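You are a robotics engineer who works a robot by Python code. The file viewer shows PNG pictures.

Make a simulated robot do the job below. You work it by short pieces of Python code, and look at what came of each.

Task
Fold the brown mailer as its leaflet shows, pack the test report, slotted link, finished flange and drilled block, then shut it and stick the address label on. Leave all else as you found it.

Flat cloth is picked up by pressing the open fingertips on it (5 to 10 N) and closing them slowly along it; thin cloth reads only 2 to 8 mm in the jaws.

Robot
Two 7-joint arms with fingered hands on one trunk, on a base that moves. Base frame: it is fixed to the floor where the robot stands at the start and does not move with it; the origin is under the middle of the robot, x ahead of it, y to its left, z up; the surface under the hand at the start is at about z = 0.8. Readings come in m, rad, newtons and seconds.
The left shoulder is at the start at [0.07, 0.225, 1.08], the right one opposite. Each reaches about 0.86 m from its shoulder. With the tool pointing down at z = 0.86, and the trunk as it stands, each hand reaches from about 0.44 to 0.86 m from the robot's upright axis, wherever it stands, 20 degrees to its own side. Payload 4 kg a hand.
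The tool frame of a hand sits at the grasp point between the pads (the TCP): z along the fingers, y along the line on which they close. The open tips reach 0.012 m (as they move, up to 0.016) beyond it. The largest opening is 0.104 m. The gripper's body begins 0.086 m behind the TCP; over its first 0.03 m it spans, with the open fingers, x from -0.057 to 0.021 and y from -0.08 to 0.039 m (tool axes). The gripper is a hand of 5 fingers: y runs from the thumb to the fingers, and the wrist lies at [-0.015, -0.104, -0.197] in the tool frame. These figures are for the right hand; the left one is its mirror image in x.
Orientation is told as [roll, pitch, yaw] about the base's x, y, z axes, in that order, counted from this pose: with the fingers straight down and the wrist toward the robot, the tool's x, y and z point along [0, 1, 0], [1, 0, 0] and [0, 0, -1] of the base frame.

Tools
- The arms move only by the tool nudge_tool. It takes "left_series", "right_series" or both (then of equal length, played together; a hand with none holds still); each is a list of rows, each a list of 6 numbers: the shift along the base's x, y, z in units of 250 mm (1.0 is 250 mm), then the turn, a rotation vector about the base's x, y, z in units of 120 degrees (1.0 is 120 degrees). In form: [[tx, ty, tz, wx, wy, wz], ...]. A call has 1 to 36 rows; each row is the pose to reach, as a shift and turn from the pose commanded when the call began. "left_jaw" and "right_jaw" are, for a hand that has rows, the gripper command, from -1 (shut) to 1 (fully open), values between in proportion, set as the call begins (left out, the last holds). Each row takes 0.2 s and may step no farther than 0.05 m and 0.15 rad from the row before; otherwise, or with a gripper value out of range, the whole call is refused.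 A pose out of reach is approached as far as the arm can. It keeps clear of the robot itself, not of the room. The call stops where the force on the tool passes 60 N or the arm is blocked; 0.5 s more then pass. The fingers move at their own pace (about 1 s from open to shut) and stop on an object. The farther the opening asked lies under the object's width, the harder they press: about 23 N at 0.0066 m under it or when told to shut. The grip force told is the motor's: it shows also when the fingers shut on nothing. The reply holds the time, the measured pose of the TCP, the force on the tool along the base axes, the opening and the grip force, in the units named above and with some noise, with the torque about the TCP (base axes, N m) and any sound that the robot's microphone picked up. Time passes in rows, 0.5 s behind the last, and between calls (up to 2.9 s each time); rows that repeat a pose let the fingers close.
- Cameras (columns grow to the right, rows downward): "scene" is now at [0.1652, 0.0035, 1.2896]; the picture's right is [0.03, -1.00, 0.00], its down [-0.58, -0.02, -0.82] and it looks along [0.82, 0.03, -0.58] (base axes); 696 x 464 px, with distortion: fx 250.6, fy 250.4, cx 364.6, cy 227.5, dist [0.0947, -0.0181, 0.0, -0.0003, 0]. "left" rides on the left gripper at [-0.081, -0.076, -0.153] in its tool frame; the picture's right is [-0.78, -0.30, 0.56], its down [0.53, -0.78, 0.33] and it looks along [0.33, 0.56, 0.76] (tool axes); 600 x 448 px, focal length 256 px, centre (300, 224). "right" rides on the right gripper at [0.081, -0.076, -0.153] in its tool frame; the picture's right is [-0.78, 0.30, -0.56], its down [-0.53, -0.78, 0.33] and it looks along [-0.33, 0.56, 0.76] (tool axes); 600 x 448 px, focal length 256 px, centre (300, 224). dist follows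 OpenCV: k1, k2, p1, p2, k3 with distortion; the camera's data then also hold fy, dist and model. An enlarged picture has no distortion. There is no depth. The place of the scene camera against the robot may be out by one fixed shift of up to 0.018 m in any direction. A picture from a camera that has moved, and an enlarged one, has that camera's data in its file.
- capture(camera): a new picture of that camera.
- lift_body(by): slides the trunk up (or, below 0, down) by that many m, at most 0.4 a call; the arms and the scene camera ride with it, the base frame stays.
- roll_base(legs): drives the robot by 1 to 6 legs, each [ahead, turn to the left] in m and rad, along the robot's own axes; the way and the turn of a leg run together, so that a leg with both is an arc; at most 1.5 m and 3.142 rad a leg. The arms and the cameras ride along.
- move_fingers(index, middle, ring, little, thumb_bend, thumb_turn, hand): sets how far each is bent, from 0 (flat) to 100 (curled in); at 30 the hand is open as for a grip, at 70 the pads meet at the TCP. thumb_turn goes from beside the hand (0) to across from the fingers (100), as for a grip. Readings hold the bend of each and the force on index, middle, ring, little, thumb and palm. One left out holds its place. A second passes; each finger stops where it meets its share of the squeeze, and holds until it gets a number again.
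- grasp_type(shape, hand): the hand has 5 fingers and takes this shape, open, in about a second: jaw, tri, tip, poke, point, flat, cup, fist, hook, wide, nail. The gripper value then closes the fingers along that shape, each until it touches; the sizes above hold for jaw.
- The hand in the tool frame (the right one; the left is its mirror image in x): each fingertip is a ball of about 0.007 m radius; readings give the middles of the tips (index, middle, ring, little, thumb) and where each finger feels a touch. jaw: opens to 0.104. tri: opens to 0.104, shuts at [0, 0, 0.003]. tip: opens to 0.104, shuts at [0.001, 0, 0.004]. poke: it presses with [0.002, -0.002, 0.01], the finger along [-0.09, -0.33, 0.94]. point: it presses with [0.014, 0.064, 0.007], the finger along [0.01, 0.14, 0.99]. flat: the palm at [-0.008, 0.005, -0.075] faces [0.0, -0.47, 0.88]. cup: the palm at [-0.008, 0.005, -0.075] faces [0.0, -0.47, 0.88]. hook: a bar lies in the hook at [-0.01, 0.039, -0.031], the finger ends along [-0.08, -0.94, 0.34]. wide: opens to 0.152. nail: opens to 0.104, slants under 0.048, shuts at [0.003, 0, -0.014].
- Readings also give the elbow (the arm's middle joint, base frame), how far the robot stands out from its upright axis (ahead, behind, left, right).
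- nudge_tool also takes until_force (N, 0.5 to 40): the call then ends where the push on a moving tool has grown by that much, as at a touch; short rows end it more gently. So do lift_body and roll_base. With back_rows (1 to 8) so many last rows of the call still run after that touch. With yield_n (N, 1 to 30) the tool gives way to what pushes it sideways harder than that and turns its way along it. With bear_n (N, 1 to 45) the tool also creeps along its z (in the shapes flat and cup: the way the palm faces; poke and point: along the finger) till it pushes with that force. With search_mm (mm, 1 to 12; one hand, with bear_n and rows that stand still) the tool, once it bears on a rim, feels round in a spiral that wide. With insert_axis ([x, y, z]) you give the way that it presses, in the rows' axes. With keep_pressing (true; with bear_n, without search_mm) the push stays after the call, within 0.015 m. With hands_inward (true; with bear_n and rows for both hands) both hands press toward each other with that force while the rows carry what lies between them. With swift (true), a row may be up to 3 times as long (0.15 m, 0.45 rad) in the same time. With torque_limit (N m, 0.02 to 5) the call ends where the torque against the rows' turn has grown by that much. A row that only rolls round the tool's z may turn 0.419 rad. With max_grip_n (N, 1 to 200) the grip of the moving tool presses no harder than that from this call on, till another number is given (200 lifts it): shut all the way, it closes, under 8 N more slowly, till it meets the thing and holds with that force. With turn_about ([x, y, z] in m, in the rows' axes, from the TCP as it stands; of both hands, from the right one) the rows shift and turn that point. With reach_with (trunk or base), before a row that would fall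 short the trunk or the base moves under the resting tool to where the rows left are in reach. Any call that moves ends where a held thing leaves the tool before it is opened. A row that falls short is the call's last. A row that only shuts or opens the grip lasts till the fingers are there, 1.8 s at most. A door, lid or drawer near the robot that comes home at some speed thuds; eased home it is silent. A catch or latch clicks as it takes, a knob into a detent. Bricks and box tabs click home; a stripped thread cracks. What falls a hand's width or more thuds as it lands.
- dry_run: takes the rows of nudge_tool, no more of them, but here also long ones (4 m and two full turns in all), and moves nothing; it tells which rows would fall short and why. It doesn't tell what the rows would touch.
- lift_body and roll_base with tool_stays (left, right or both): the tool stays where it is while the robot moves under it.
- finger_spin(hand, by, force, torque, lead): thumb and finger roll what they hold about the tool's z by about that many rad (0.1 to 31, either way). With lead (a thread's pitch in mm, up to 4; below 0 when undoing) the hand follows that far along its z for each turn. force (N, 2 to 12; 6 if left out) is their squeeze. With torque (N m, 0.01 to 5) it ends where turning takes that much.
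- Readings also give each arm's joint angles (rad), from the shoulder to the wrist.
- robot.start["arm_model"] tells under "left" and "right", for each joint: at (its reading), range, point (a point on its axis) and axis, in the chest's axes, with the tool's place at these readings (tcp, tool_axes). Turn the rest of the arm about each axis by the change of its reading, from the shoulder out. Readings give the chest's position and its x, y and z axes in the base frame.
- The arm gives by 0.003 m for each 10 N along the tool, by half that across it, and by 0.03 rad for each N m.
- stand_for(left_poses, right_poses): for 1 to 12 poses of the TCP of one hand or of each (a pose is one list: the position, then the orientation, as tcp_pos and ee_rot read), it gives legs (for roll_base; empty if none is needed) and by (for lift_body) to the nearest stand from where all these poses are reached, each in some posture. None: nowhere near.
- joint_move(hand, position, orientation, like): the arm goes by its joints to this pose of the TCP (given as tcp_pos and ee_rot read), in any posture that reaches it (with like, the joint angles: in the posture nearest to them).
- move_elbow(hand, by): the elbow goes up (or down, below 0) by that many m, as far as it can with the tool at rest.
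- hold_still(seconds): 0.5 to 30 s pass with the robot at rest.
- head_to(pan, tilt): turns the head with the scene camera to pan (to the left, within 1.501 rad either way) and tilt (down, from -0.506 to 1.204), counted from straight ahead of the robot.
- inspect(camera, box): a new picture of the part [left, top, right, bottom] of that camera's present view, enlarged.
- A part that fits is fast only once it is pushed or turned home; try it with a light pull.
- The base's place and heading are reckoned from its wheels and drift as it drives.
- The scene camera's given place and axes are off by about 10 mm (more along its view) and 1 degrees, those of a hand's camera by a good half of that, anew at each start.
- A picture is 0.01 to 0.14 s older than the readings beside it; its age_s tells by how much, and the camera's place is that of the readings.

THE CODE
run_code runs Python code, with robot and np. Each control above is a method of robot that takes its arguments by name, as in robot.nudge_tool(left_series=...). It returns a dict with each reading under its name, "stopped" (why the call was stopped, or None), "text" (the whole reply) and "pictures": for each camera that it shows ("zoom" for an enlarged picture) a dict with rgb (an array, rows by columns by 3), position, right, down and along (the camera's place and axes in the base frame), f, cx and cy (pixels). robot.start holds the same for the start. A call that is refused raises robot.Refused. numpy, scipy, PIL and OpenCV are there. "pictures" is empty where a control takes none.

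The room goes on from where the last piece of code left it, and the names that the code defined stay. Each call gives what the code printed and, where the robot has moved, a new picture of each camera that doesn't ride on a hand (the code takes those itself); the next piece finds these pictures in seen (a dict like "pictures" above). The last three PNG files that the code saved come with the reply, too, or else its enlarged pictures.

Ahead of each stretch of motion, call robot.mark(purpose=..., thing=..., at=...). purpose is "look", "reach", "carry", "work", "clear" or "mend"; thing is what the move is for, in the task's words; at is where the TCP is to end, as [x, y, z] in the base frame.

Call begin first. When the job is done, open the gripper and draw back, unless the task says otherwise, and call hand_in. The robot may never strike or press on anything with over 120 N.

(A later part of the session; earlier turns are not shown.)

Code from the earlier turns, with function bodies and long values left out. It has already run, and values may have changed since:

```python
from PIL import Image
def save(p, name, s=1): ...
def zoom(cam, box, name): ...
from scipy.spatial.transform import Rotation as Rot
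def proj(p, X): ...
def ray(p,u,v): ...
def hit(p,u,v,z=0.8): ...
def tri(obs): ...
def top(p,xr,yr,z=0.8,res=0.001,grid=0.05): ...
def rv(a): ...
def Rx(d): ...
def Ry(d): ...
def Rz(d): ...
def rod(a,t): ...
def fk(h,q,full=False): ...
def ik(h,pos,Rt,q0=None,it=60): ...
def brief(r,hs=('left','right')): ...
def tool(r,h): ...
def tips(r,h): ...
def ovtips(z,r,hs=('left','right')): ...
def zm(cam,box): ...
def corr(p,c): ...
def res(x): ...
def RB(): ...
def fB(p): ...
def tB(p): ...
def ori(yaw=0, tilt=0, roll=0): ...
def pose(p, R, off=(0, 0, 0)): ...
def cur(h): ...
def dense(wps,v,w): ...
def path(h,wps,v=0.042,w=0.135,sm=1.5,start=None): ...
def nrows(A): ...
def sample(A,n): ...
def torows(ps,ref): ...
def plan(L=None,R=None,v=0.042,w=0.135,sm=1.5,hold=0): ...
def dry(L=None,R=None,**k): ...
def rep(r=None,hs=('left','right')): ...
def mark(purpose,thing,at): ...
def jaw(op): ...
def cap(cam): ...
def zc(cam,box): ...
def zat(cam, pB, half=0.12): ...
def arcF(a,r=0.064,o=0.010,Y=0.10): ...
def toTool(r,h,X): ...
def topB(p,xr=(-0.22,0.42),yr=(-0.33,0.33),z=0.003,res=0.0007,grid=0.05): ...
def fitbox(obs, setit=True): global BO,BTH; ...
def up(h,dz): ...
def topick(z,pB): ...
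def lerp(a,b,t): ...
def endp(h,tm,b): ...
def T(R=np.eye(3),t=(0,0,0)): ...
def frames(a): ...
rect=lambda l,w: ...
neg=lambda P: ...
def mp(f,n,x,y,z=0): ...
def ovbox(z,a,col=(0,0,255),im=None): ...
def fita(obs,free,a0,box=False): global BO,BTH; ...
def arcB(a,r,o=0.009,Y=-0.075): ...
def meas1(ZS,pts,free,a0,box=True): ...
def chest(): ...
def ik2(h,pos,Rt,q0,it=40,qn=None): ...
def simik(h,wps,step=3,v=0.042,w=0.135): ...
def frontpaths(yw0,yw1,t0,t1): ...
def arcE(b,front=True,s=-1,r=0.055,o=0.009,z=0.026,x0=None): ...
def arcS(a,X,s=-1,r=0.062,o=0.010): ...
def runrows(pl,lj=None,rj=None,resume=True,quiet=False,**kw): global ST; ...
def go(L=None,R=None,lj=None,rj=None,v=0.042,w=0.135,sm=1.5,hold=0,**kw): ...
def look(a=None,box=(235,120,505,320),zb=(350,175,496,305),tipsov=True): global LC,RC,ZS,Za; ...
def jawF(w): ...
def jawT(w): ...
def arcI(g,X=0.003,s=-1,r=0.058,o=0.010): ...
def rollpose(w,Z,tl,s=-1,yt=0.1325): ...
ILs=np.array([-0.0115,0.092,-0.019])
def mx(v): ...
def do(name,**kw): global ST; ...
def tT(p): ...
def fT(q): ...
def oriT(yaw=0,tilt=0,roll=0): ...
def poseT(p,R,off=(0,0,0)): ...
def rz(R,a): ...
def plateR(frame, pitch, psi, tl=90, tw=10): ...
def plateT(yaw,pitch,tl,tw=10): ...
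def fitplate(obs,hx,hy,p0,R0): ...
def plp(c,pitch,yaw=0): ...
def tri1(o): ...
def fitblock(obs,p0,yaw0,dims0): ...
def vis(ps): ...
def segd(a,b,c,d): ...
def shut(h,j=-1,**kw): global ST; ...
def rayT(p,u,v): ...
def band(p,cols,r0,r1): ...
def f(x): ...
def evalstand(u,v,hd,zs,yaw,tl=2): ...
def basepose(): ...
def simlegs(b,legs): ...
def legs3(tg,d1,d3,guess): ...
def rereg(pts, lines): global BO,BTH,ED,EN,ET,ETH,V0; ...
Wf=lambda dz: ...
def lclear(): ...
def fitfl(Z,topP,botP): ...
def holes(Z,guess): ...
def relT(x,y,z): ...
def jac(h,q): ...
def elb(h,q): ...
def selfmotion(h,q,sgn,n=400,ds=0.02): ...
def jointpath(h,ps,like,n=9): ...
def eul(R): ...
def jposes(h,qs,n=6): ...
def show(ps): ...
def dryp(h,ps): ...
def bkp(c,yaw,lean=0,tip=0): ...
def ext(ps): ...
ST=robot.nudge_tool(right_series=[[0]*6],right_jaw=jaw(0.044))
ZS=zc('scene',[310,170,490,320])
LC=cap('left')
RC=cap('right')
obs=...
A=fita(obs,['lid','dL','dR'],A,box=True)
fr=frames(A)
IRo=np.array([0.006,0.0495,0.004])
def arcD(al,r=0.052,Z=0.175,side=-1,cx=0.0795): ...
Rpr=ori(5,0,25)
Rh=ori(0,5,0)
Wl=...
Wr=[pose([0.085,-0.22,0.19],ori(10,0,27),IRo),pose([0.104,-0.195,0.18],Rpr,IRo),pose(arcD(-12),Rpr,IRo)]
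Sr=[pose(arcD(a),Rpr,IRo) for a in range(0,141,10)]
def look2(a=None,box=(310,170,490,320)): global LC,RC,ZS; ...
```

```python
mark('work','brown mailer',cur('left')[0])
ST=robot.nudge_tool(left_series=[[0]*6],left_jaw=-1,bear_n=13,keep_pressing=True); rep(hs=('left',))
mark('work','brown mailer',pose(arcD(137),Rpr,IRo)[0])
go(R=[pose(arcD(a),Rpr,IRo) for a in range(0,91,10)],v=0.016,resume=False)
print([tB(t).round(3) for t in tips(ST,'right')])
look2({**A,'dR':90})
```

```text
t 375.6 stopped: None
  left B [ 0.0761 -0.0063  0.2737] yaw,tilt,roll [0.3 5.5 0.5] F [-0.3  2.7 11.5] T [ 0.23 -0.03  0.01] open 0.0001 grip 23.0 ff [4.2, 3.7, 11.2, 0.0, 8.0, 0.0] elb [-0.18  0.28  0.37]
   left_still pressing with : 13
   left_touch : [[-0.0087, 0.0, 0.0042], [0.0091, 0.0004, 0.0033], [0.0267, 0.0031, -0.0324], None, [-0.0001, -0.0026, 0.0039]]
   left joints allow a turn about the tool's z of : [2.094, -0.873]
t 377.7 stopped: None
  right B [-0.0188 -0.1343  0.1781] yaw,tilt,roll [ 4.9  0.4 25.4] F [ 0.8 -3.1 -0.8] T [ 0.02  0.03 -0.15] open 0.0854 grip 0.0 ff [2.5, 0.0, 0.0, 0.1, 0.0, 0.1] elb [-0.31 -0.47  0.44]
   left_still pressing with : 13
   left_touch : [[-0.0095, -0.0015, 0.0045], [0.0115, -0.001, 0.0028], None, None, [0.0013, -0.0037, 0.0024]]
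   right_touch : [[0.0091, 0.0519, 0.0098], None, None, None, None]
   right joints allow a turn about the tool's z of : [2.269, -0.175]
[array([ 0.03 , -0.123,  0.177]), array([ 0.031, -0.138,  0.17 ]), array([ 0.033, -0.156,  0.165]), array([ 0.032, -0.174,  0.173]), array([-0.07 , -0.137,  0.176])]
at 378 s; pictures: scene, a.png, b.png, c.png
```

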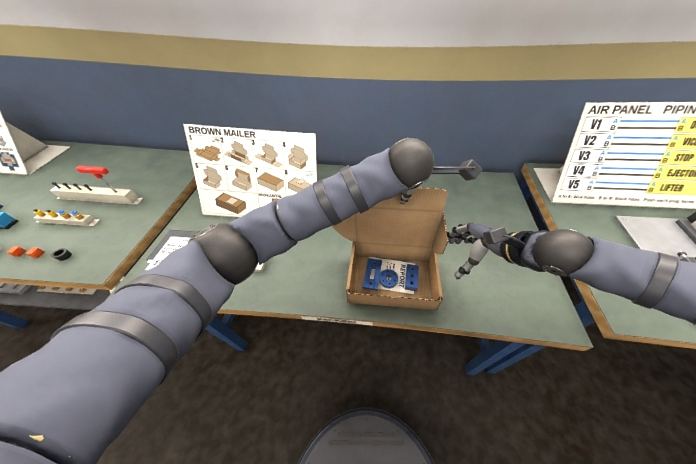

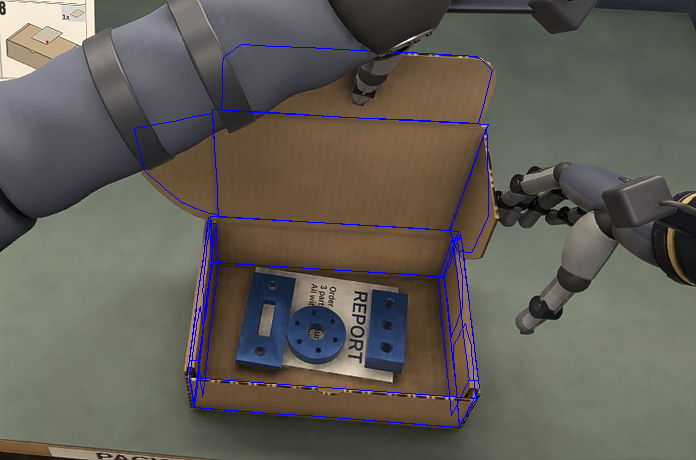

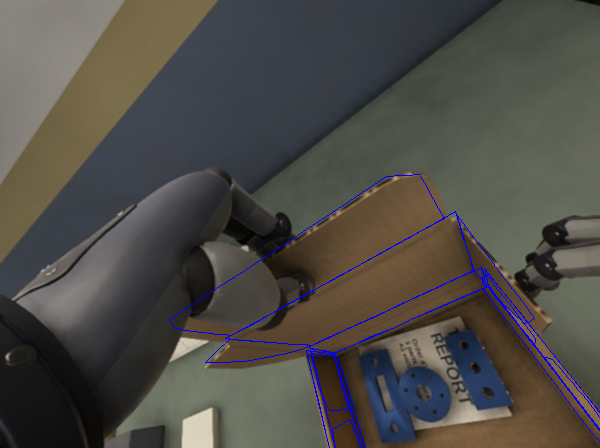

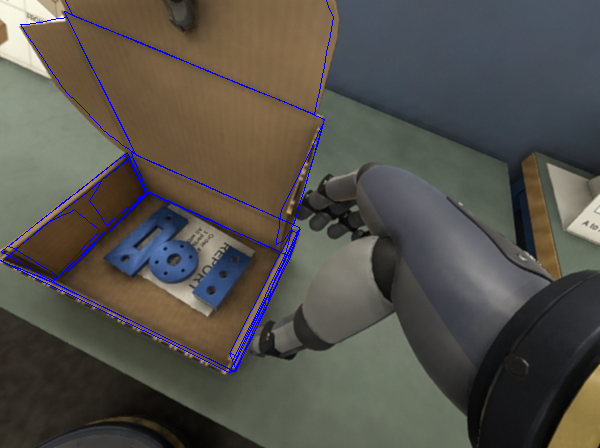

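```python
go(R=[pose(arcD(a),Rpr,IRo) for a in list(range(100,141,10))+[142]],v=0.016,resume=False)
print([tB(t).round(3) for t in tips(ST,'right')]); rep(hs=('left',))
look2({**A,'dR':137})
```

```text
t 379.4 stopped: None
  right B [-0.0112 -0.0915  0.1767] yaw,tilt,roll [ 4.9 -0.1 24.7] F [-2.7 -4.6  0.3] T [ 0.01 -0.04 -0.18] open 0.0867 grip 0.0 ff [5.6, 0.0, 0.1, 0.1, 0.0, 0.0] elb [-0.27 -0.45  0.42]
   left_still pressing with : 13
   left_touch : [[-0.0082, -0.0008, 0.0037], [0.0106, -0.0009, 0.0033], None, None, [0.0019, -0.0042, 0.0025]]
   right_touch : [[0.0103, 0.054, 0.0027], None, None, None, None]
   right joints allow a turn about the tool's z of : [2.269, -0.349]
[array([ 0.035, -0.08 ,  0.175]), array([ 0.038, -0.095,  0.169]), array([ 0.041, -0.113,  0.164]), array([ 0.04 , -0.131,  0.172]), array([-0.062, -0.095,  0.175])]
t 379.4 stopped: None
  left B [ 0.0761 -0.0082  0.2718] yaw,tilt,roll [-0.1  5.6  0.1] F [ 1.4 -0.2 12. ] T [ 0.02 -0.   -0.01] open 0.0001 grip 23.0 ff [12.7, 12.5, 0.1, 0.1, 23.7, 0.0] elb [-0.18  0.28  0.38]
   left_still pressing with : 13
   left_touch : [[-0.0082, -0.0008, 0.0037], [0.0106, -0.0009, 0.0033], None, None, [0.0019, -0.0042, 0.0025]]
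   right_touch : [[0.0103, 0.054, 0.0027], None, None, None, None]
   right joints allow a turn about the tool's z of : [2.269, -0.349]
at 379 s; pictures: scene, a.png, b.png, c.png
```

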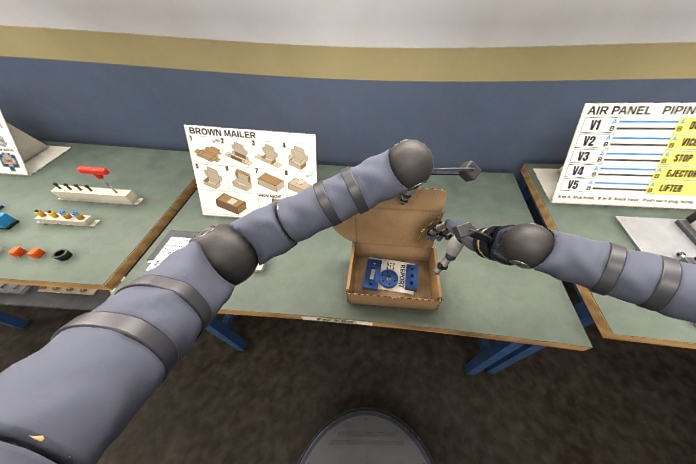

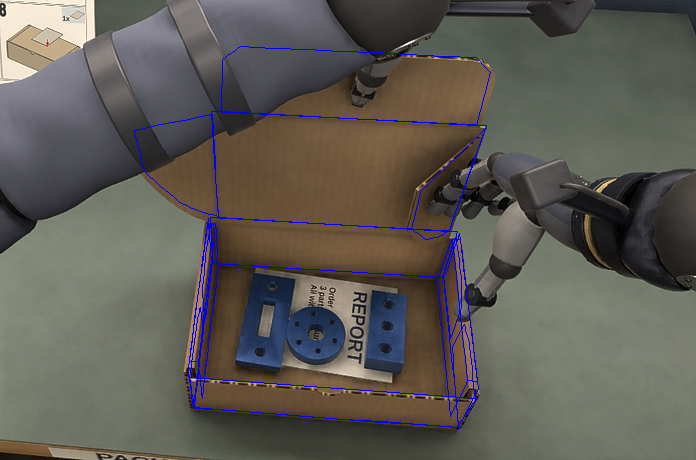

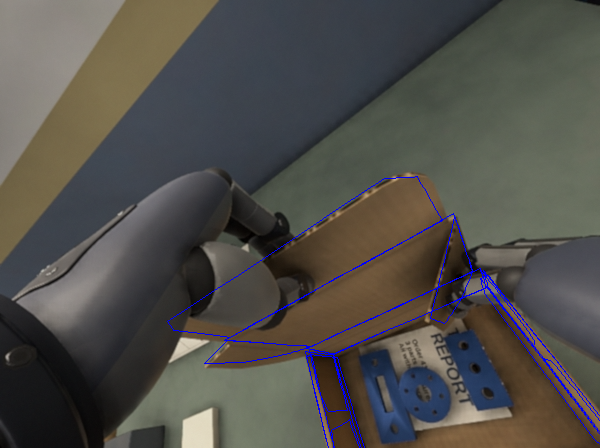

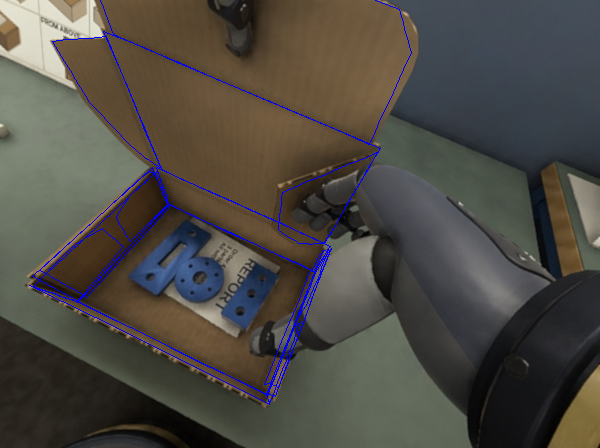

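```python
mark('clear','brown mailer',fB([-0.02,-0.17,0.2]))
go(R=[pose(arcD(a),Rpr,IRo) for a in (125,105,88)]+[pose([0.022,-0.15,0.195],ori(5,0,22),IRo)],v=0.025,resume=False)
look2({**A,'dR':100})
```

```text
t 380.9 stopped: None
  right B [-0.027  -0.1587  0.1954] yaw,tilt,roll [ 5.  -0.2 22.2] F [-0.1  0.2  0.2] T [0.   0.01 0.  ] open 0.0862 grip 0.1 ff [0.0, 0.1, 0.0, 0.0, 0.1, 0.0] elb [-0.32 -0.48  0.45]
   left_still pressing with : 13
   left_touch : [[-0.0087, -0.0012, 0.0041], [0.0067, -0.0006, 0.0031], None, None, [0.001, -0.0033, 0.0032]]
   right joints allow a turn about the tool's z of : [2.269, -0.175]
at 381 s; pictures: scene, a.png, b.png, c.png
```

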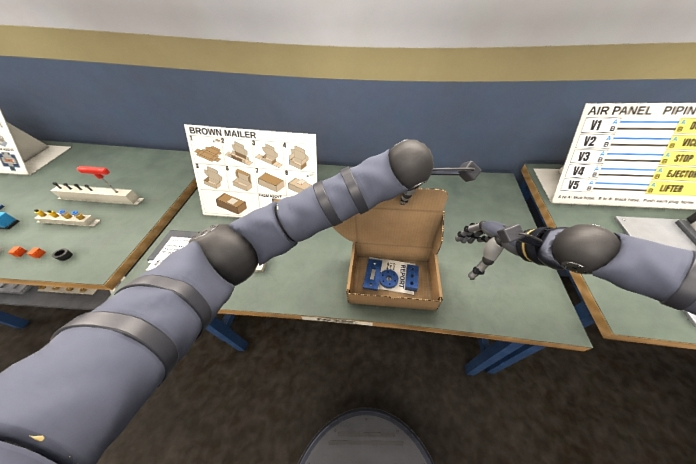

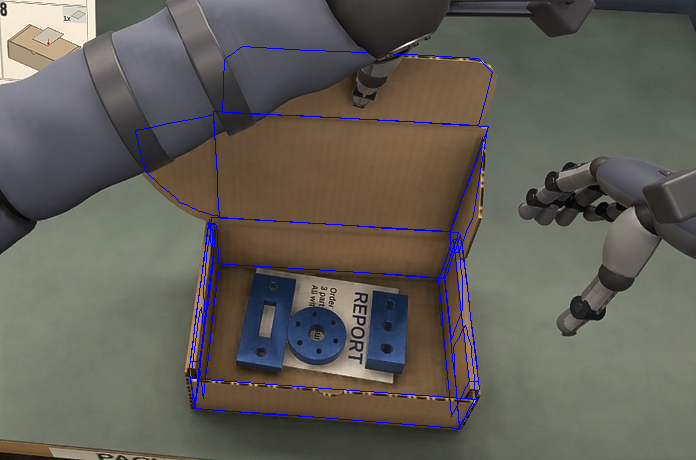

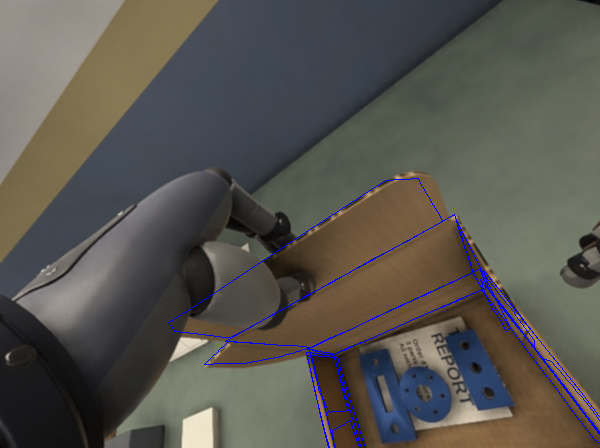

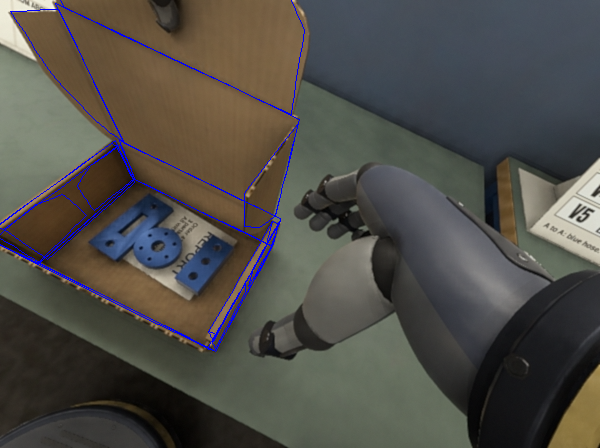

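```python
ILo=np.array([-0.0085,0.0490,0.004]); Rpl=ori(-5,0,-25); Rh=ori(10,5,0)
Wl=[pose([0.0755,-0.005,0.30],ori(0,5)),pose([0.074,0.02,0.34],ori(0,5)),pose([0.06,0.155,0.33],ori(-3,3,-8)),pose([0.106,0.172,0.235],ori(-5,0,-22),ILo),pose(arcD(-14,side=1),Rpl,ILo)]
Wr=[pose([-0.01,-0.2,0.28],ori(8,3,14)),pose([0.04,-0.12,0.345],ori(10,5,4)),pose([0.074,-0.01,0.34],Rh),pose([0.076,0.0,0.30],Rh),pose([0.0765,0.0,0.272],Rh)]
Sl=[pose(arcD(a,side=1),Rpl,ILo) for a in range(0,141,10)]
r_=dry(L=Wl,R=Wr,v=0.036)
if 'every row' in r_['text']:
    mark('reach','brown mailer',Wr[-1][0])
    ST=robot.nudge_tool(left_series=torows([up('left',0.004)],cur('left')),left_jaw=jaw(0.085))
    go(L=Wl,R=Wr,rj=jaw(0.055),v=0.036,resume=False)
    print([tB(t).round(3) for t in tips(ST,'left')],[tB(t).round(3) for t in tips(ST,'right')],ST['right_joint angles'],ST['left_joint angles'])
    dry(L=Sl)
A['dR']=98; look2(A)
```

```text
rows 13 every row is in reach
left fingertips at the last pose, as now bent (base frame): [[0.69, -0.17, 0.967], [0.688, -0.156, 0.961], [0.676, -0.11, 1.017], [0.674, -0.098, 1.016], [0.678, -0.161, 0.965]]
right fingertips at the last pose, as now bent (base frame): [[0.791, -0.3, 1.072], [0.796, -0.316, 1.072], [0.803, -0.331, 1.075], [0.804, -0.346, 1.09], [0.699, -0.343, 1.065]]
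t 385.0 stopped: None
  left B [0.0488 0.1764 0.172 ] yaw,tilt,roll [ -4.9  -0.3 -25.1] F [-0.2 -0.1 -1.1] T [ 0.02  0.01 -0.01] open 0.0865 grip 0.1 ff [0.0, 0.1, 0.0, 0.0, 0.0, 0.1] elb [-0.3   0.45  0.29]
  right B [ 0.0791 -0.0011  0.2735] yaw,tilt,roll [10.2  4.9 -0.2] F [0.1 0.5 0.2] T [-0.02  0.01  0.01] open 0.0543 grip 0.0 ff [0.0, 0.0, 0.1, 0.0, 0.1, 0.0] elb [-0.15 -0.32  0.46]
   left joints allow a turn about the tool's z of : [2.094, -2.618]
   right joints allow a turn about the tool's z of : [2.443, -2.967]
[array([0.098, 0.163, 0.173]), array([0.099, 0.178, 0.164]), array([0.046, 0.223, 0.211]), array([0.046, 0.235, 0.213]), array([-0.003,  0.179,  0.17 ])] [array([0.112, 0.011, 0.273]), array([ 0.116, -0.006,  0.272]), array([ 0.12 , -0.022,  0.276]), array([ 0.122, -0.036,  0.289]), array([ 0.045, -0.007,  0.268])] [1.389, 0.593, -1.477, 1.778, 0.757, -1.267, 1.169] [0.686, 0.572, -0.785, 1.653, 0.84, -1.018, 0.698]
rows 6 every row is in reach
left fingertips at the last pose, as now bent (base frame): [[0.696, -0.257, 0.975], [0.694, -0.241, 0.967], [0.632, -0.208, 1.014], [0.63, -0.195, 1.016], [0.594, -0.26, 0.972]]
at 385 s; pictures: scene, a.png, b.png, c.png
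```

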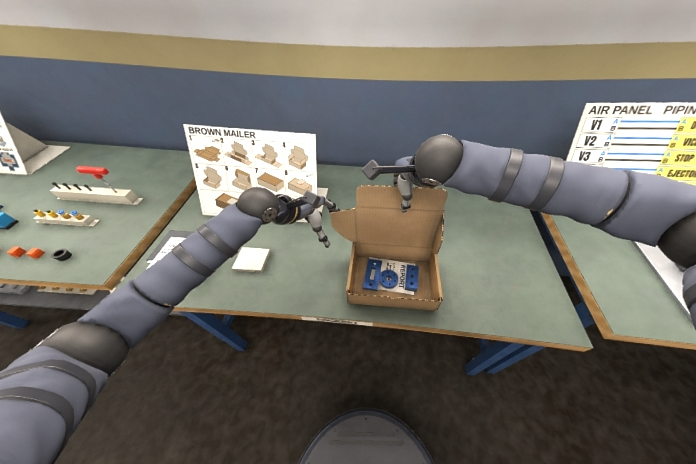

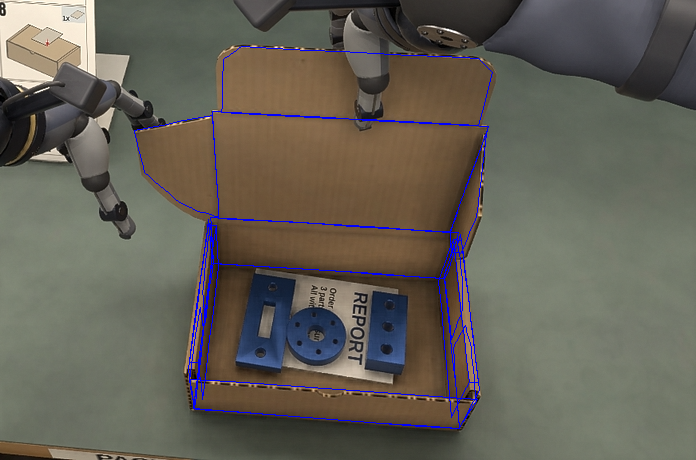

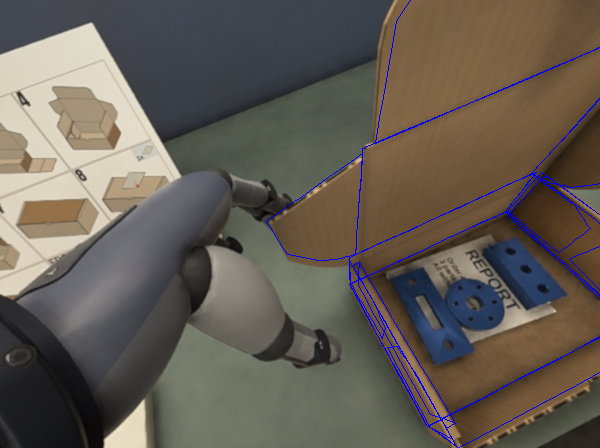

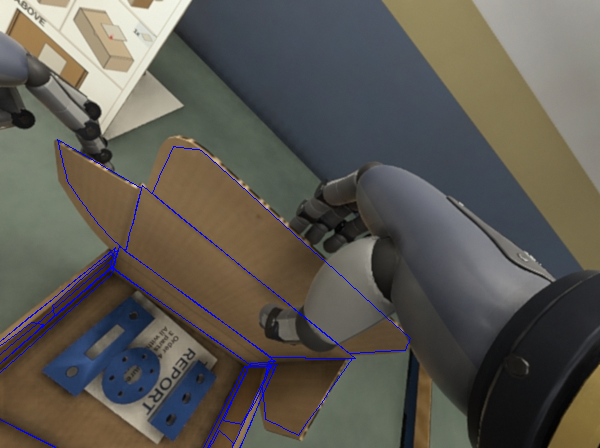

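```python
mark('work','brown mailer',cur('right')[0])
ST=robot.nudge_tool(right_series=torows([pose([0.0765,0.0,0.2735],ori(10,5,0))],cur('right')),right_jaw=-1)
ST=robot.nudge_tool(right_series=[[0]*6]*2,bear_n=12,keep_pressing=True); rep(hs=('right',))
mark('work','brown mailer',pose(arcD(140,side=1),Rpl,ILo)[0])
go(L=[pose(arcD(a,side=1),Rpl,ILo) for a in range(0,141,10)],v=0.017,resume=False)
print([tB(t).round(3) for t in tips(ST,'left')]); rep(hs=('right',))
look2({**A,'dL':140})
```

```text
t 387.4 stopped: None
  right B [ 0.0749 -0.0005  0.2616] yaw,tilt,roll [10.2  5.  -0.2] F [ 0.2 -0.6  1.4] T [ 0.   -0.04  0.  ] open 0.0 grip 22.7 ff [5.3, 1.0, 0.0, 0.1, 6.2, 0.0] elb [-0.15 -0.33  0.45]
   left_mean force : [-0.11, -0.15, 0.11]
   right_mean force : [0.2, -0.2, 1.06]
   right_still pressing with : 12
   right_touch : [[0.0071, 0.0003, 0.0044], [-0.0099, -0.0028, 0.003], None, None, [-0.0016, -0.0051, 0.0036]]
   right joints allow a turn about the tool's z of : [2.443, -3.316]
t 389.9 stopped: None
  left B [-0.0104  0.0941  0.1768] yaw,tilt,roll [ -4.5  -0.3 -24.9] F [-2.9  2.9  0.1] T [-0.02 -0.01  0.11] open 0.0864 grip 0.1 ff [4.0, 0.1, 0.0, 0.0, 0.0, 0.1] elb [-0.31  0.42  0.27]
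   left_touch : [[-0.0132, 0.0522, 0.0043], None, None, None, None]
   right_still pressing with : 12
   right_touch : [[0.0058, 0.0, 0.004], [-0.0093, -0.0025, 0.0032], [-0.0267, -0.0053, -0.0011], None, [0.0, -0.0037, 0.0022]]
   left joints allow a turn about the tool's z of : [3.491, -2.269]
[array([0.035, 0.081, 0.175]), array([0.04 , 0.097, 0.169]), array([-0.013,  0.14 ,  0.216]), array([-0.014,  0.153,  0.218]), array([-0.062,  0.096,  0.175])]
t 389.9 stopped: None
  right B [ 0.0773 -0.0003  0.2619] yaw,tilt,roll [10.3  5.5 -0.1] F [ 2.  -2.7 11.6] T [-0.06  0.03  0.06] open 0.0 grip 23.1 ff [15.7, 6.5, 2.5, 0.0, 23.2, 0.1] elb [-0.15 -0.32  0.45]
   left_touch : [[-0.0132, 0.0522, 0.0043], None, None, None, None]
   right_still pressing with : 12
   right_touch : [[0.0058, 0.0, 0.004], [-0.0093, -0.0025, 0.0032], [-0.0267, -0.0053, -0.0011], None, [0.0, -0.0037, 0.0022]]
   left joints allow a turn about the tool's z of : [3.491, -2.269]
at 390 s; pictures: scene, a.png, b.png, c.png
```

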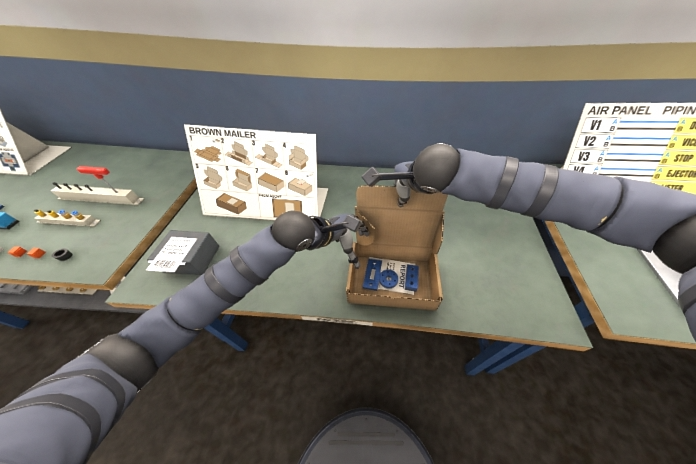

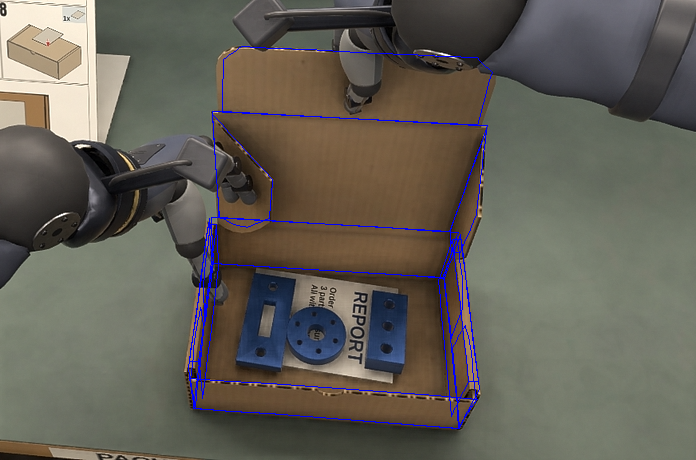

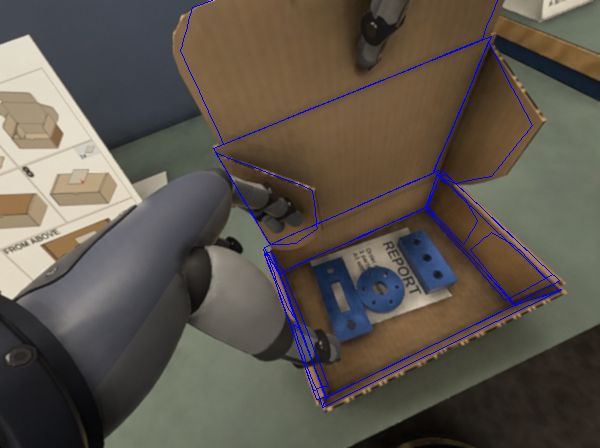

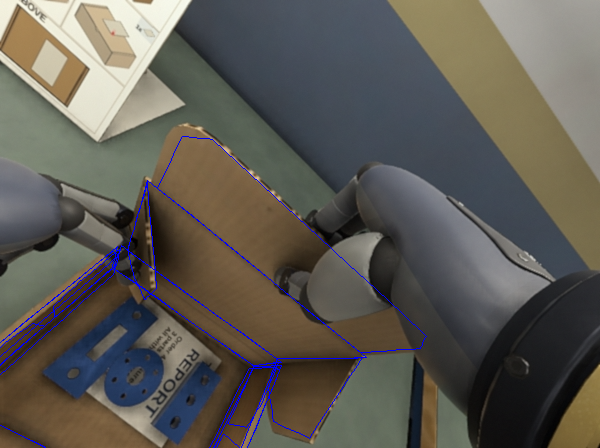

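```python
print(ILs)
Rb_=ori(-5,45,0)
Wl=[pose(arcD(a,side=1),Rpl,ILo) for a in (122,104,92)]+[pose([-0.015,0.135,0.178],ori(-5,8,-20),ILo),pose([-0.035,0.085,0.18],ori(-5,28,-8),ILo),pose([-0.01,0.005,0.21],Rb_,ILs)]
Wl2=[pose([0.068,0.0,0.214],Rb_,ILs)]
r_=dry(L=Wl+Wl2); simik('left',Wl+Wl2,step=2)
```

```text
[-0.0115  0.092  -0.019 ]
rows 12 every row is in reach
left fingertips at the last pose, as now bent (base frame): [[0.723, -0.328, 0.962], [0.724, -0.311, 0.966], [0.64, -0.304, 0.967], [0.633, -0.293, 0.971], [0.653, -0.327, 0.895]]
0 [ 0.6   0.51 -0.85  1.89  0.6  -1.14  0.95] 0.0 elb [-0.32  0.43  0.27] wr [-0.11  0.21  0.35]
2 [ 0.44  0.63 -0.81  2.09  0.41 -1.12  1.  ] 0.0 elb [-0.37  0.46  0.26] wr [-0.17  0.23  0.34]
4 [ 0.32  0.56 -0.92  2.18 -0.09 -1.14  1.12] 0.0001 elb [-0.39  0.44  0.24] wr [-0.23  0.19  0.31]
6 [ 0.25  0.43 -1.09  2.1  -0.58 -1.14  1.22] 0.0001 elb [-0.4   0.4   0.21] wr [-0.26  0.13  0.27]
8 [ 0.25  0.27 -1.2   1.83 -0.99 -1.09  1.38] 0.0 elb [-0.4   0.34  0.2 ] wr [-0.27  0.06  0.21]
10 [ 0.36  0.18 -1.16  1.64 -0.97 -1.    1.42] 0.0 elb [-0.36  0.32  0.2 ] wr [-0.21  0.05  0.2 ]
11 [ 0.38  0.17 -1.15  1.6  -0.96 -0.98  1.42] 0.0002 elb [-0.35  0.32  0.21] wr [-0.19  0.05  0.2 ]
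at 390 s; pictures: scene
```

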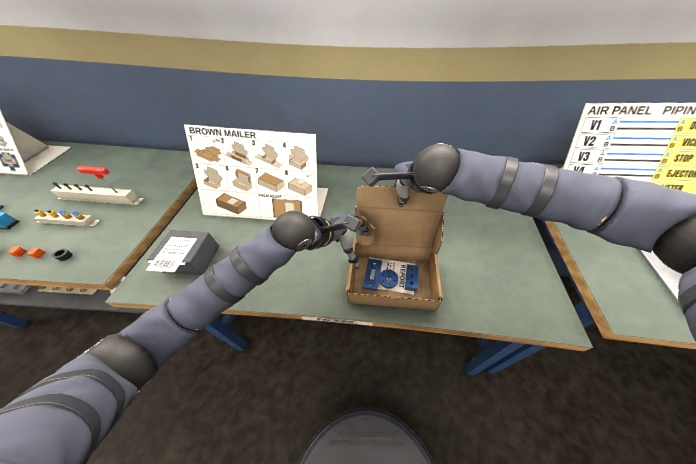

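```python
Wl[-1]=pose([0.0,0.005,0.222],Rb_,ILs); Wl[-2]=pose([-0.035,0.085,0.19],ori(-5,28,-8),ILo)
mark('reach','brown mailer',Wl2[0][0])
go(L=Wl,v=0.032,resume=False)
do('move_fingers',hand='left',index=4,middle=78,thumb_bend=58); print(ST['left_fingertips'],[tB(t).round(3) for t in tips(ST,'left')]); rep(hs=('right',))
look2()
```

```text
t 393.1 stopped: None
  left B [-0.0472  0.0204  0.1418] yaw,tilt,roll [-5.4 45.2 -0.1] F [-0.7 -0.4 -0.3] T [ 0.01 -0.01  0.  ] open 0.0864 grip 0.0 ff [0.1, 0.1, 0.0, 0.1, 0.2, 0.0] elb [-0.41  0.33  0.19]
   right_still pressing with : 12
   right_touch : [[0.0072, 0.0004, 0.0038], [-0.0104, -0.0034, 0.0013], [-0.0275, -0.0056, -0.0012], None, [-0.0005, -0.004, 0.002]]
   left joints allow a turn about the tool's z of : [2.443, -0.698]
[[-0.0087, 0.0774, -0.0067], [0.0113, 0.0087, -0.0036], [0.025, -0.0065, -0.0548], [0.0354, -0.0085, -0.0619], [-0.0038, -0.0246, 0.0039]] [array([0.001, 0.007, 0.201]), array([-0.043,  0.031,  0.15 ]), array([-0.088,  0.049,  0.175]), array([-0.094,  0.06 ,  0.179]), array([-0.062,  0.018,  0.121])]
t 394.4 stopped: None
  right B [ 0.0774 -0.0006  0.2617] yaw,tilt,roll [10.1  5.6  0.1] F [ 0.  -2.5 12.6] T [-0.01  0.   -0.05] open 0.0 grip 23.1 ff [17.3, 5.4, 2.6, 0.0, 25.1, 0.1] elb [-0.15 -0.32  0.45]
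   left_mean force : [0.14, 0.14, -0.31]
   right_mean force : [0.39, -1.77, 12.24]
   right_still pressing with : 12
   right_touch : [[0.0087, 0.0006, 0.0041], [-0.0096, -0.0028, 0.0023], [-0.0273, -0.0059, -0.0009], None, [0.0006, -0.0037, 0.0024]]
at 394 s; pictures: scene, a.png, b.png, c.png
```

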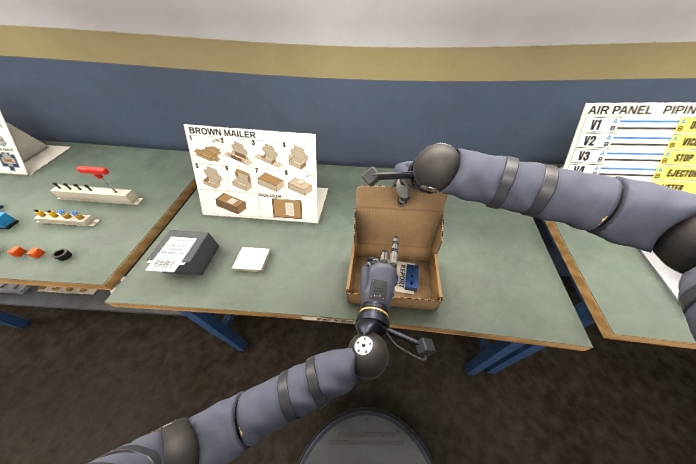

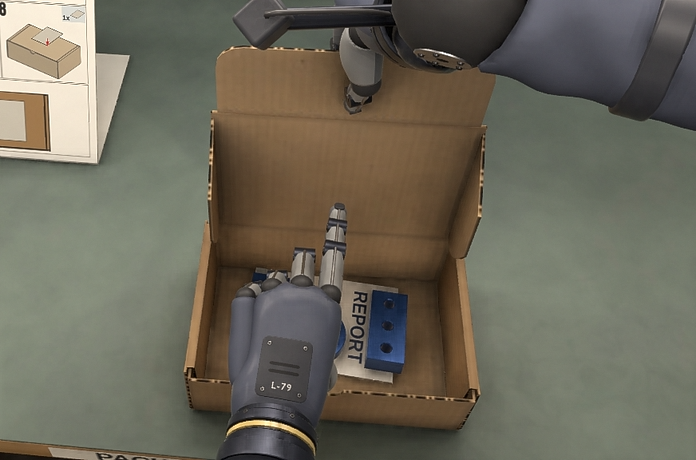

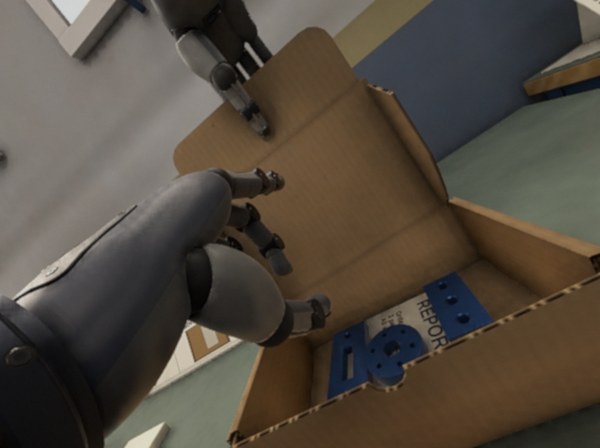

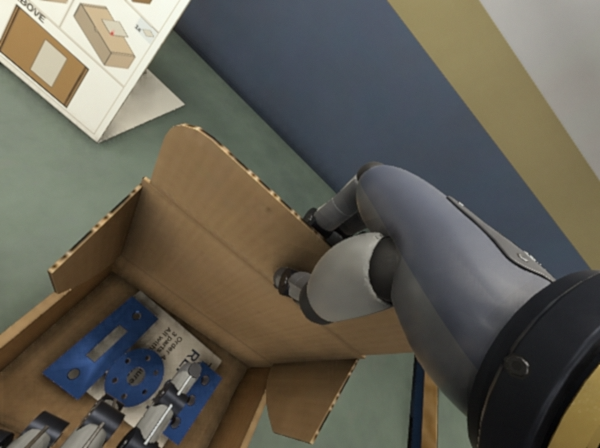

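```python
obs=[(ZS,210,200,('dL',0.0696,-0.1244)),(ZS,481,216,('dR',0.0696,0.1244)) ,(ZS,213,112,('lid',0.155,0.113)),(ZS,485,127,('lid',0.155,-0.113)),
     (RC,311,443,('dR',0.0696,0.1244)),(RC,49,270,('dL',0.0696,-0.1244)),(RC,146,178,('lid',0.155,0.113)),(RC,358,360,('lid',0.155,-0.113)),(LC,394,93,('dR',0.0696,0.1244)),(LC,366,82,('lid',0.155,-0.113))]
A=fita(obs,['lid','dL','dR'],{**A,'dL':95})
FRo=np.array([-0.011,0.042,0.004])
def arcT(ph,r=0.058,Y=-0.003,K=(0.078,0.235)):
    a=np.radians(ph); return np.array([K[0]-r*np.sin(a)+0.009*np.cos(a),Y,K[1]+r*np.cos(a)+0.009*np.sin(a)])
Rt0=ori(4,0,0)
ILs2=np.array([-0.0095,0.090,-0.017])
mark('reach','brown mailer',pose(arcT(-8),Rt0,FRo)[0])
Wl2=[pose([0.062,-0.002,0.212],ori(-5,45,0),ILs2)]
Wr2=[pose([0.0765,0.0,0.27],ori(10,5,0)),pose(arcT(-14),Rt0,FRo)]
dry(L=Wl2,R=Wr2)
go(L=Wl2,R=Wr2,rj=jaw(0.07),v=0.012,resume=False); print(ST['left_fingertips'],[tB(t).round(3) for t in tips(ST,'left')],[tB(t).round(3) for t in tips(ST,'right')])
look2(A)
```

```text
{'B': 88, 'lid': 4.4, 'F': 85.7, 'eFR': 90, 'eBR': 90, 'dR': 94.0, 'sR': 90, 'mR': 90, 'iR': 90, 'eBL': 90, 'eFL': 90, 'sL': 90, 'mL': 90, 'iL': 90, 'dL': 91.6} res [-3.3  0.4  0.6  0.5 -1.4 -1.   2.4 -1.5  1.4 -0.6  1.3  2.  -0.3  2.4  7.6 -2.   2.3  4.9 -0.4 -1.5]
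rows 3 every row is in reach
left fingertips at the last pose, as now bent (base frame): [[0.729, -0.332, 0.996], [0.68, -0.318, 0.944], [0.632, -0.309, 0.97], [0.625, -0.299, 0.974], [0.664, -0.333, 0.915]]
right fingertips at the last pose, as now bent (base frame): [[0.726, -0.316, 1.082], [0.729, -0.334, 1.083], [0.731, -0.351, 1.087], [0.738, -0.365, 1.098], [0.716, -0.326, 1.084]]
t 397.1 stopped: None
  left B [0.0102 0.0109 0.1372] yaw,tilt,roll [-5.1 45.1  0.2] F [ 0.  -0.9 -0.1] T [0.01 0.03 0.02] open 0.1046 grip 0.0 ff [0.0, 0.1, 0.1, 0.1, 0.1, 0.0] elb [-0.37  0.3   0.2 ]
  right B [0.0577 0.0042 0.2862] yaw,tilt,roll [ 3.9 -0.5  0.1] F [ 0.3 -0.6  0.3] T [-0.02  0.01 -0.01] open 0.0689 grip 0.0 ff [0.0, 0.0, 0.0, 0.0, 0.0, 0.1] elb [-0.14 -0.31  0.46]
   left joints allow a turn about the tool's z of : [2.094, -0.524]
   right joints allow a turn about the tool's z of : [2.443, -2.793]
[[-0.0111, 0.0918, -0.0187], [0.0106, -0.0067, -0.0123], [0.025, -0.0065, -0.0548], [0.0354, -0.0085, -0.0619], [-0.0038, -0.0246, 0.0039]] [array([ 0.061, -0.005,  0.215]), array([-0.002,  0.023,  0.141]), array([-0.031,  0.04 ,  0.171]), array([-0.036,  0.05 ,  0.175]), array([-0.005,  0.008,  0.117])] [array([0.099, 0.014, 0.282]), array([ 0.1  , -0.004,  0.281]), array([ 0.101, -0.022,  0.285]), array([ 0.105, -0.036,  0.3  ]), array([0.015, 0.001, 0.283])]
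at 397 s; pictures: scene, a.png, b.png, c.png
```

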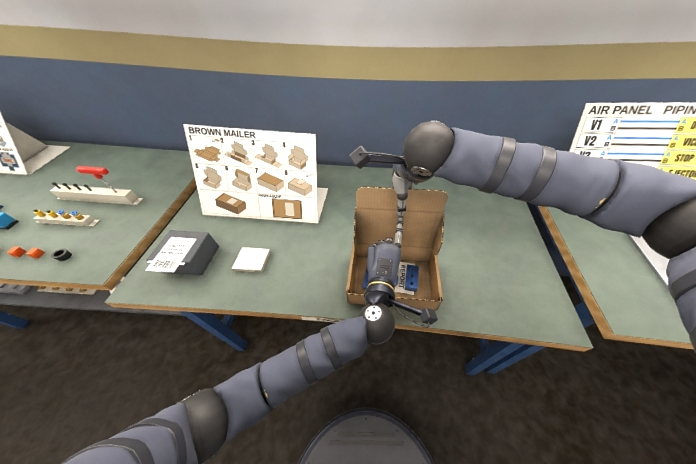

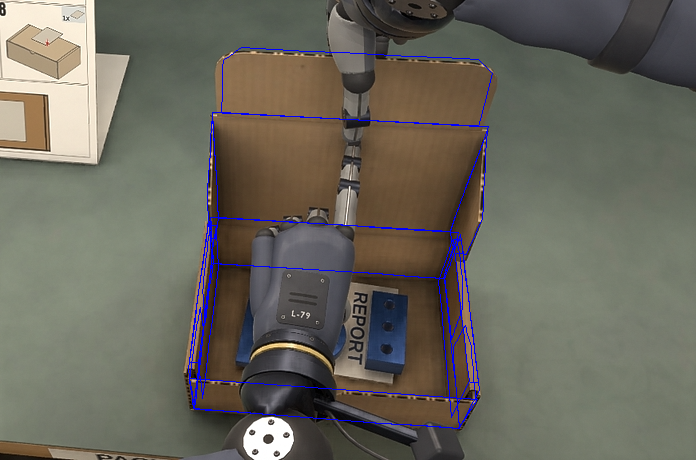

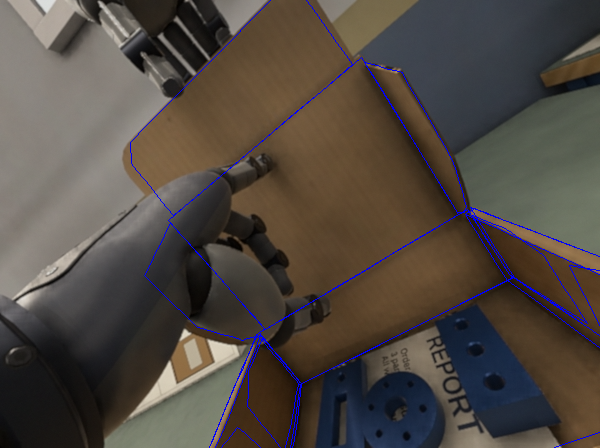

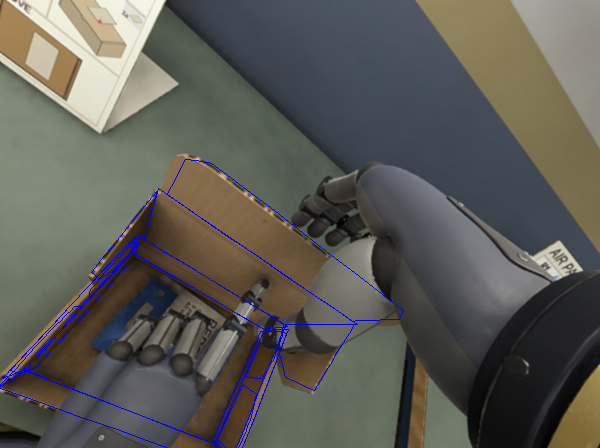

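```python
ILs=np.array([-0.0111,0.0918,-0.0187])
mark('work','brown mailer',pose(arcT(145),ori(4,25,0),FRo)[0])
go(L=[pose([0.0695,-0.003,0.216],ori(-5,45,0),ILs)],R=[pose(arcT(-4,r=0.06),Rt0,FRo)],v=0.012,resume=False,quiet=True)
go(R=[pose(arcT(a,r=0.06),Rt0,FRo) for a in range(0,66,8)],v=0.013,resume=False); rep(hs=('left',))
print([tB(t).round(3) for t in tips(ST,'left')][:1],[tB(t).round(3) for t in tips(ST,'right')])
look2({**A,'tuck':62})
```

```text
t 400.3 stopped: None
  right B [-0.0133  0.0055  0.2744] yaw,tilt,roll [3.9 0.5 0.2] F [4.8 0.6 3.3] T [-0.   -0.17  0.  ] open 0.0684 grip 0.1 ff [2.4, 2.1, 0.0, 0.0, 0.0, 0.1] elb [-0.16 -0.32  0.45]
   left_touch : [[-0.0087, 0.1061, -0.0265], None, None, None, None]
   right_touch : [[0.0075, 0.0369, 0.0076], [-0.0072, 0.042, 0.0115], None, None, None]
   right joints allow a turn about the tool's z of : [1.745, -4.014]
t 400.3 stopped: None
  left B [0.0161 0.011  0.1359] yaw,tilt,roll [-5.5 45.4  0.2] F [-6.2  0.7 -2.7] T [ 0.02 -0.44 -0.08] open 0.1123 grip 3.0 ff [6.8, 0.1, 0.0, 0.0, 0.0, 0.0] elb [-0.37  0.31  0.2 ]
   left_touch : [[-0.0087, 0.1061, -0.0265], None, None, None, None]
   right_touch : [[0.0075, 0.0369, 0.0076], [-0.0072, 0.042, 0.0115], None, None, None]
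   right joints allow a turn about the tool's z of : [1.745, -4.014]
[array([ 0.064, -0.006,  0.225])] [array([0.027, 0.015, 0.271]), array([ 0.029, -0.003,  0.27 ]), array([ 0.03 , -0.02 ,  0.274]), array([ 0.033, -0.035,  0.288]), array([-0.056,  0.002,  0.27 ])]
at 400 s; pictures: scene, a.png, b.png, c.png
```

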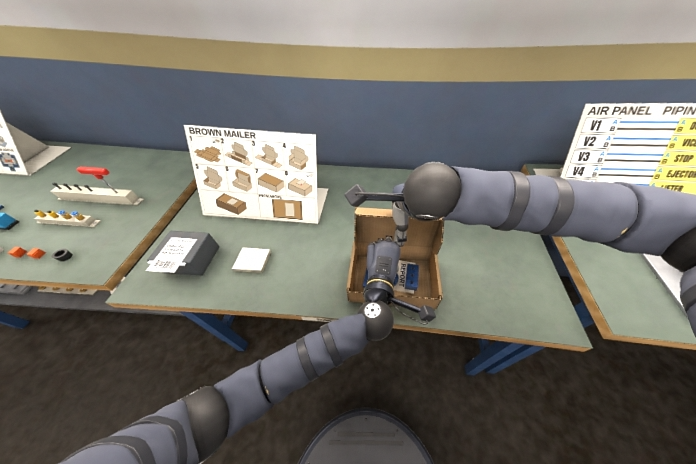

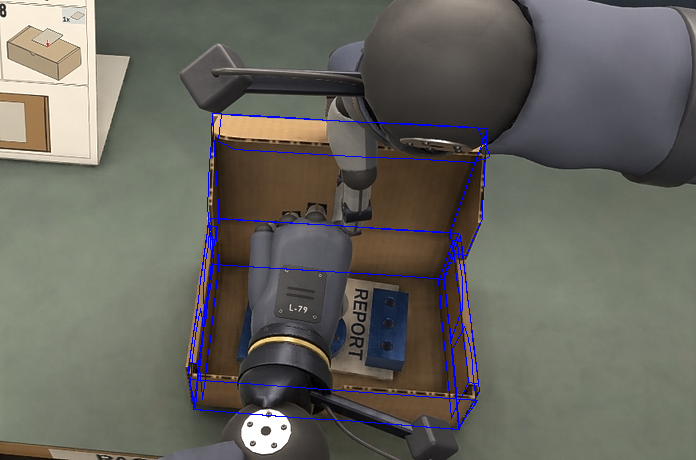

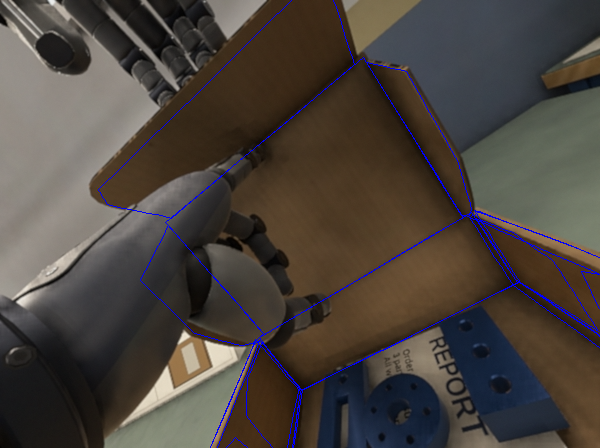

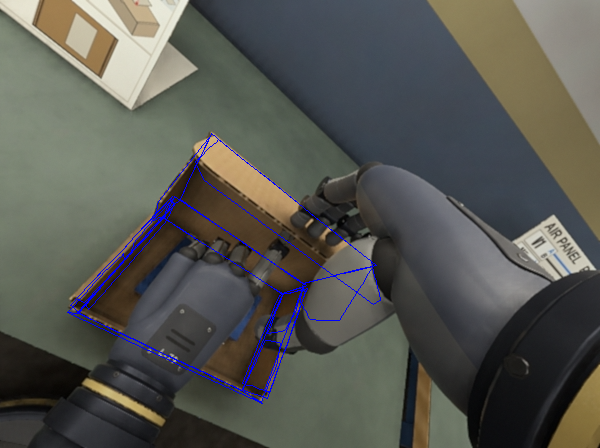

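```python
phs=[70,76,82,86,90,94,99,105,112,120,128,135,141,145]
tls=[0,0,0,0,0,1,3,6,9,12,15,18,20,21]
PR=[pose(arcT(a,r=0.06-0.002*min(1,(a-64)/30),K=(0.077,0.235)),ori(4,t,0),FRo) for a,t in zip(phs,tls)]
Lk=[((0.069,-0.003,0.212),-5,45),((0.069,-0.003,0.209),-5,45),((0.064,-0.003,0.207),-5,45),((0.04,0.0,0.205),-5,43),((0.008,0.012,0.202),-7,39),((-0.026,0.03,0.197),-11,34),((-0.058,0.048,0.185),-15,28),((-0.084,0.06,0.162),-19,22),((-0.102,0.062,0.133),-23,16),((-0.11,0.06,0.103),-26,11),((-0.112,0.055,0.08),-28,8),((-0.11,0.05,0.068),-30,6),((-0.107,0.048,0.064),-30,5),((-0.105,0.048,0.063),-30,5)]
PL=[pose(p,ori(y,t,0),ILs) for p,y,t in Lk]
def rows2(PL,PR):
    kw={}
    if PL: kw['left_series']=torows(PL,cur('left'))
    if PR: kw['right_series']=torows(PR,cur('right'))
    return kw
print(robot.dry_run(**rows2(PL,PR))['text'])
for P,h in ((PL,'left'),(PR,'right')):
    Q=[cur(h)]+P; print(np.round([np.linalg.norm(a[0]-b[0]) for a,b in zip(Q[:-1],Q[1:])],3),np.round([np.linalg.norm(Rot.from_matrix(a[1]@b[1].T).as_rotvec()) for a,b in zip(Q[:-1],Q[1:])],2))
simik('left',PL,step=3)
```

```text
every row is in reach
left fingertips at the last pose, as now bent (base frame): [[0.566, -0.315, 0.87], [0.474, -0.263, 0.849], [0.476, -0.248, 0.892], [0.478, -0.237, 0.899], [0.454, -0.27, 0.831]]
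right fingertips at the last pose, as now bent (base frame): [[0.699, -0.321, 0.991], [0.704, -0.337, 0.991], [0.708, -0.354, 0.995], [0.709, -0.369, 1.008], [0.625, -0.348, 0.962]]
[0.003 0.003 0.005 0.027 0.039 0.045 0.044 0.038 0.03  0.024 0.019 0.01  0.004 0.002] [0.01 0.   0.   0.03 0.08 0.11 0.13 0.13 0.13 0.1  0.06 0.05 0.02 0.  ]
[0.008 0.006 0.006 0.004 0.004 0.005 0.007 0.008 0.009 0.01  0.01  0.009 0.007 0.005] [0.01 0.   0.   0.   0.   0.02 0.03 0.05 0.05 0.05 0.05 0.05 0.03 0.02]
0 [ 0.36  0.16 -1.14  1.61 -0.98 -0.98  1.42] 0.0 elb [-0.36  0.31  0.2 ] wr [-0.2   0.05  0.2 ]
3 [ 0.23  0.39 -1.16  2.01 -0.72 -1.07  1.18] 0.0 elb [-0.41  0.38  0.21] wr [-0.28  0.11  0.23]
6 [ 0.14  0.64 -1.11  2.21 -0.3  -1.02  0.92] 0.0001 elb [-0.45  0.45  0.24] wr [-0.31  0.18  0.25]
9 [ 0.18  0.59 -1.07  2.07  0.01 -0.99  0.66] 0.0002 elb [-0.43  0.44  0.23] wr [-0.27  0.18  0.22]
at 400 s; pictures: scene
```

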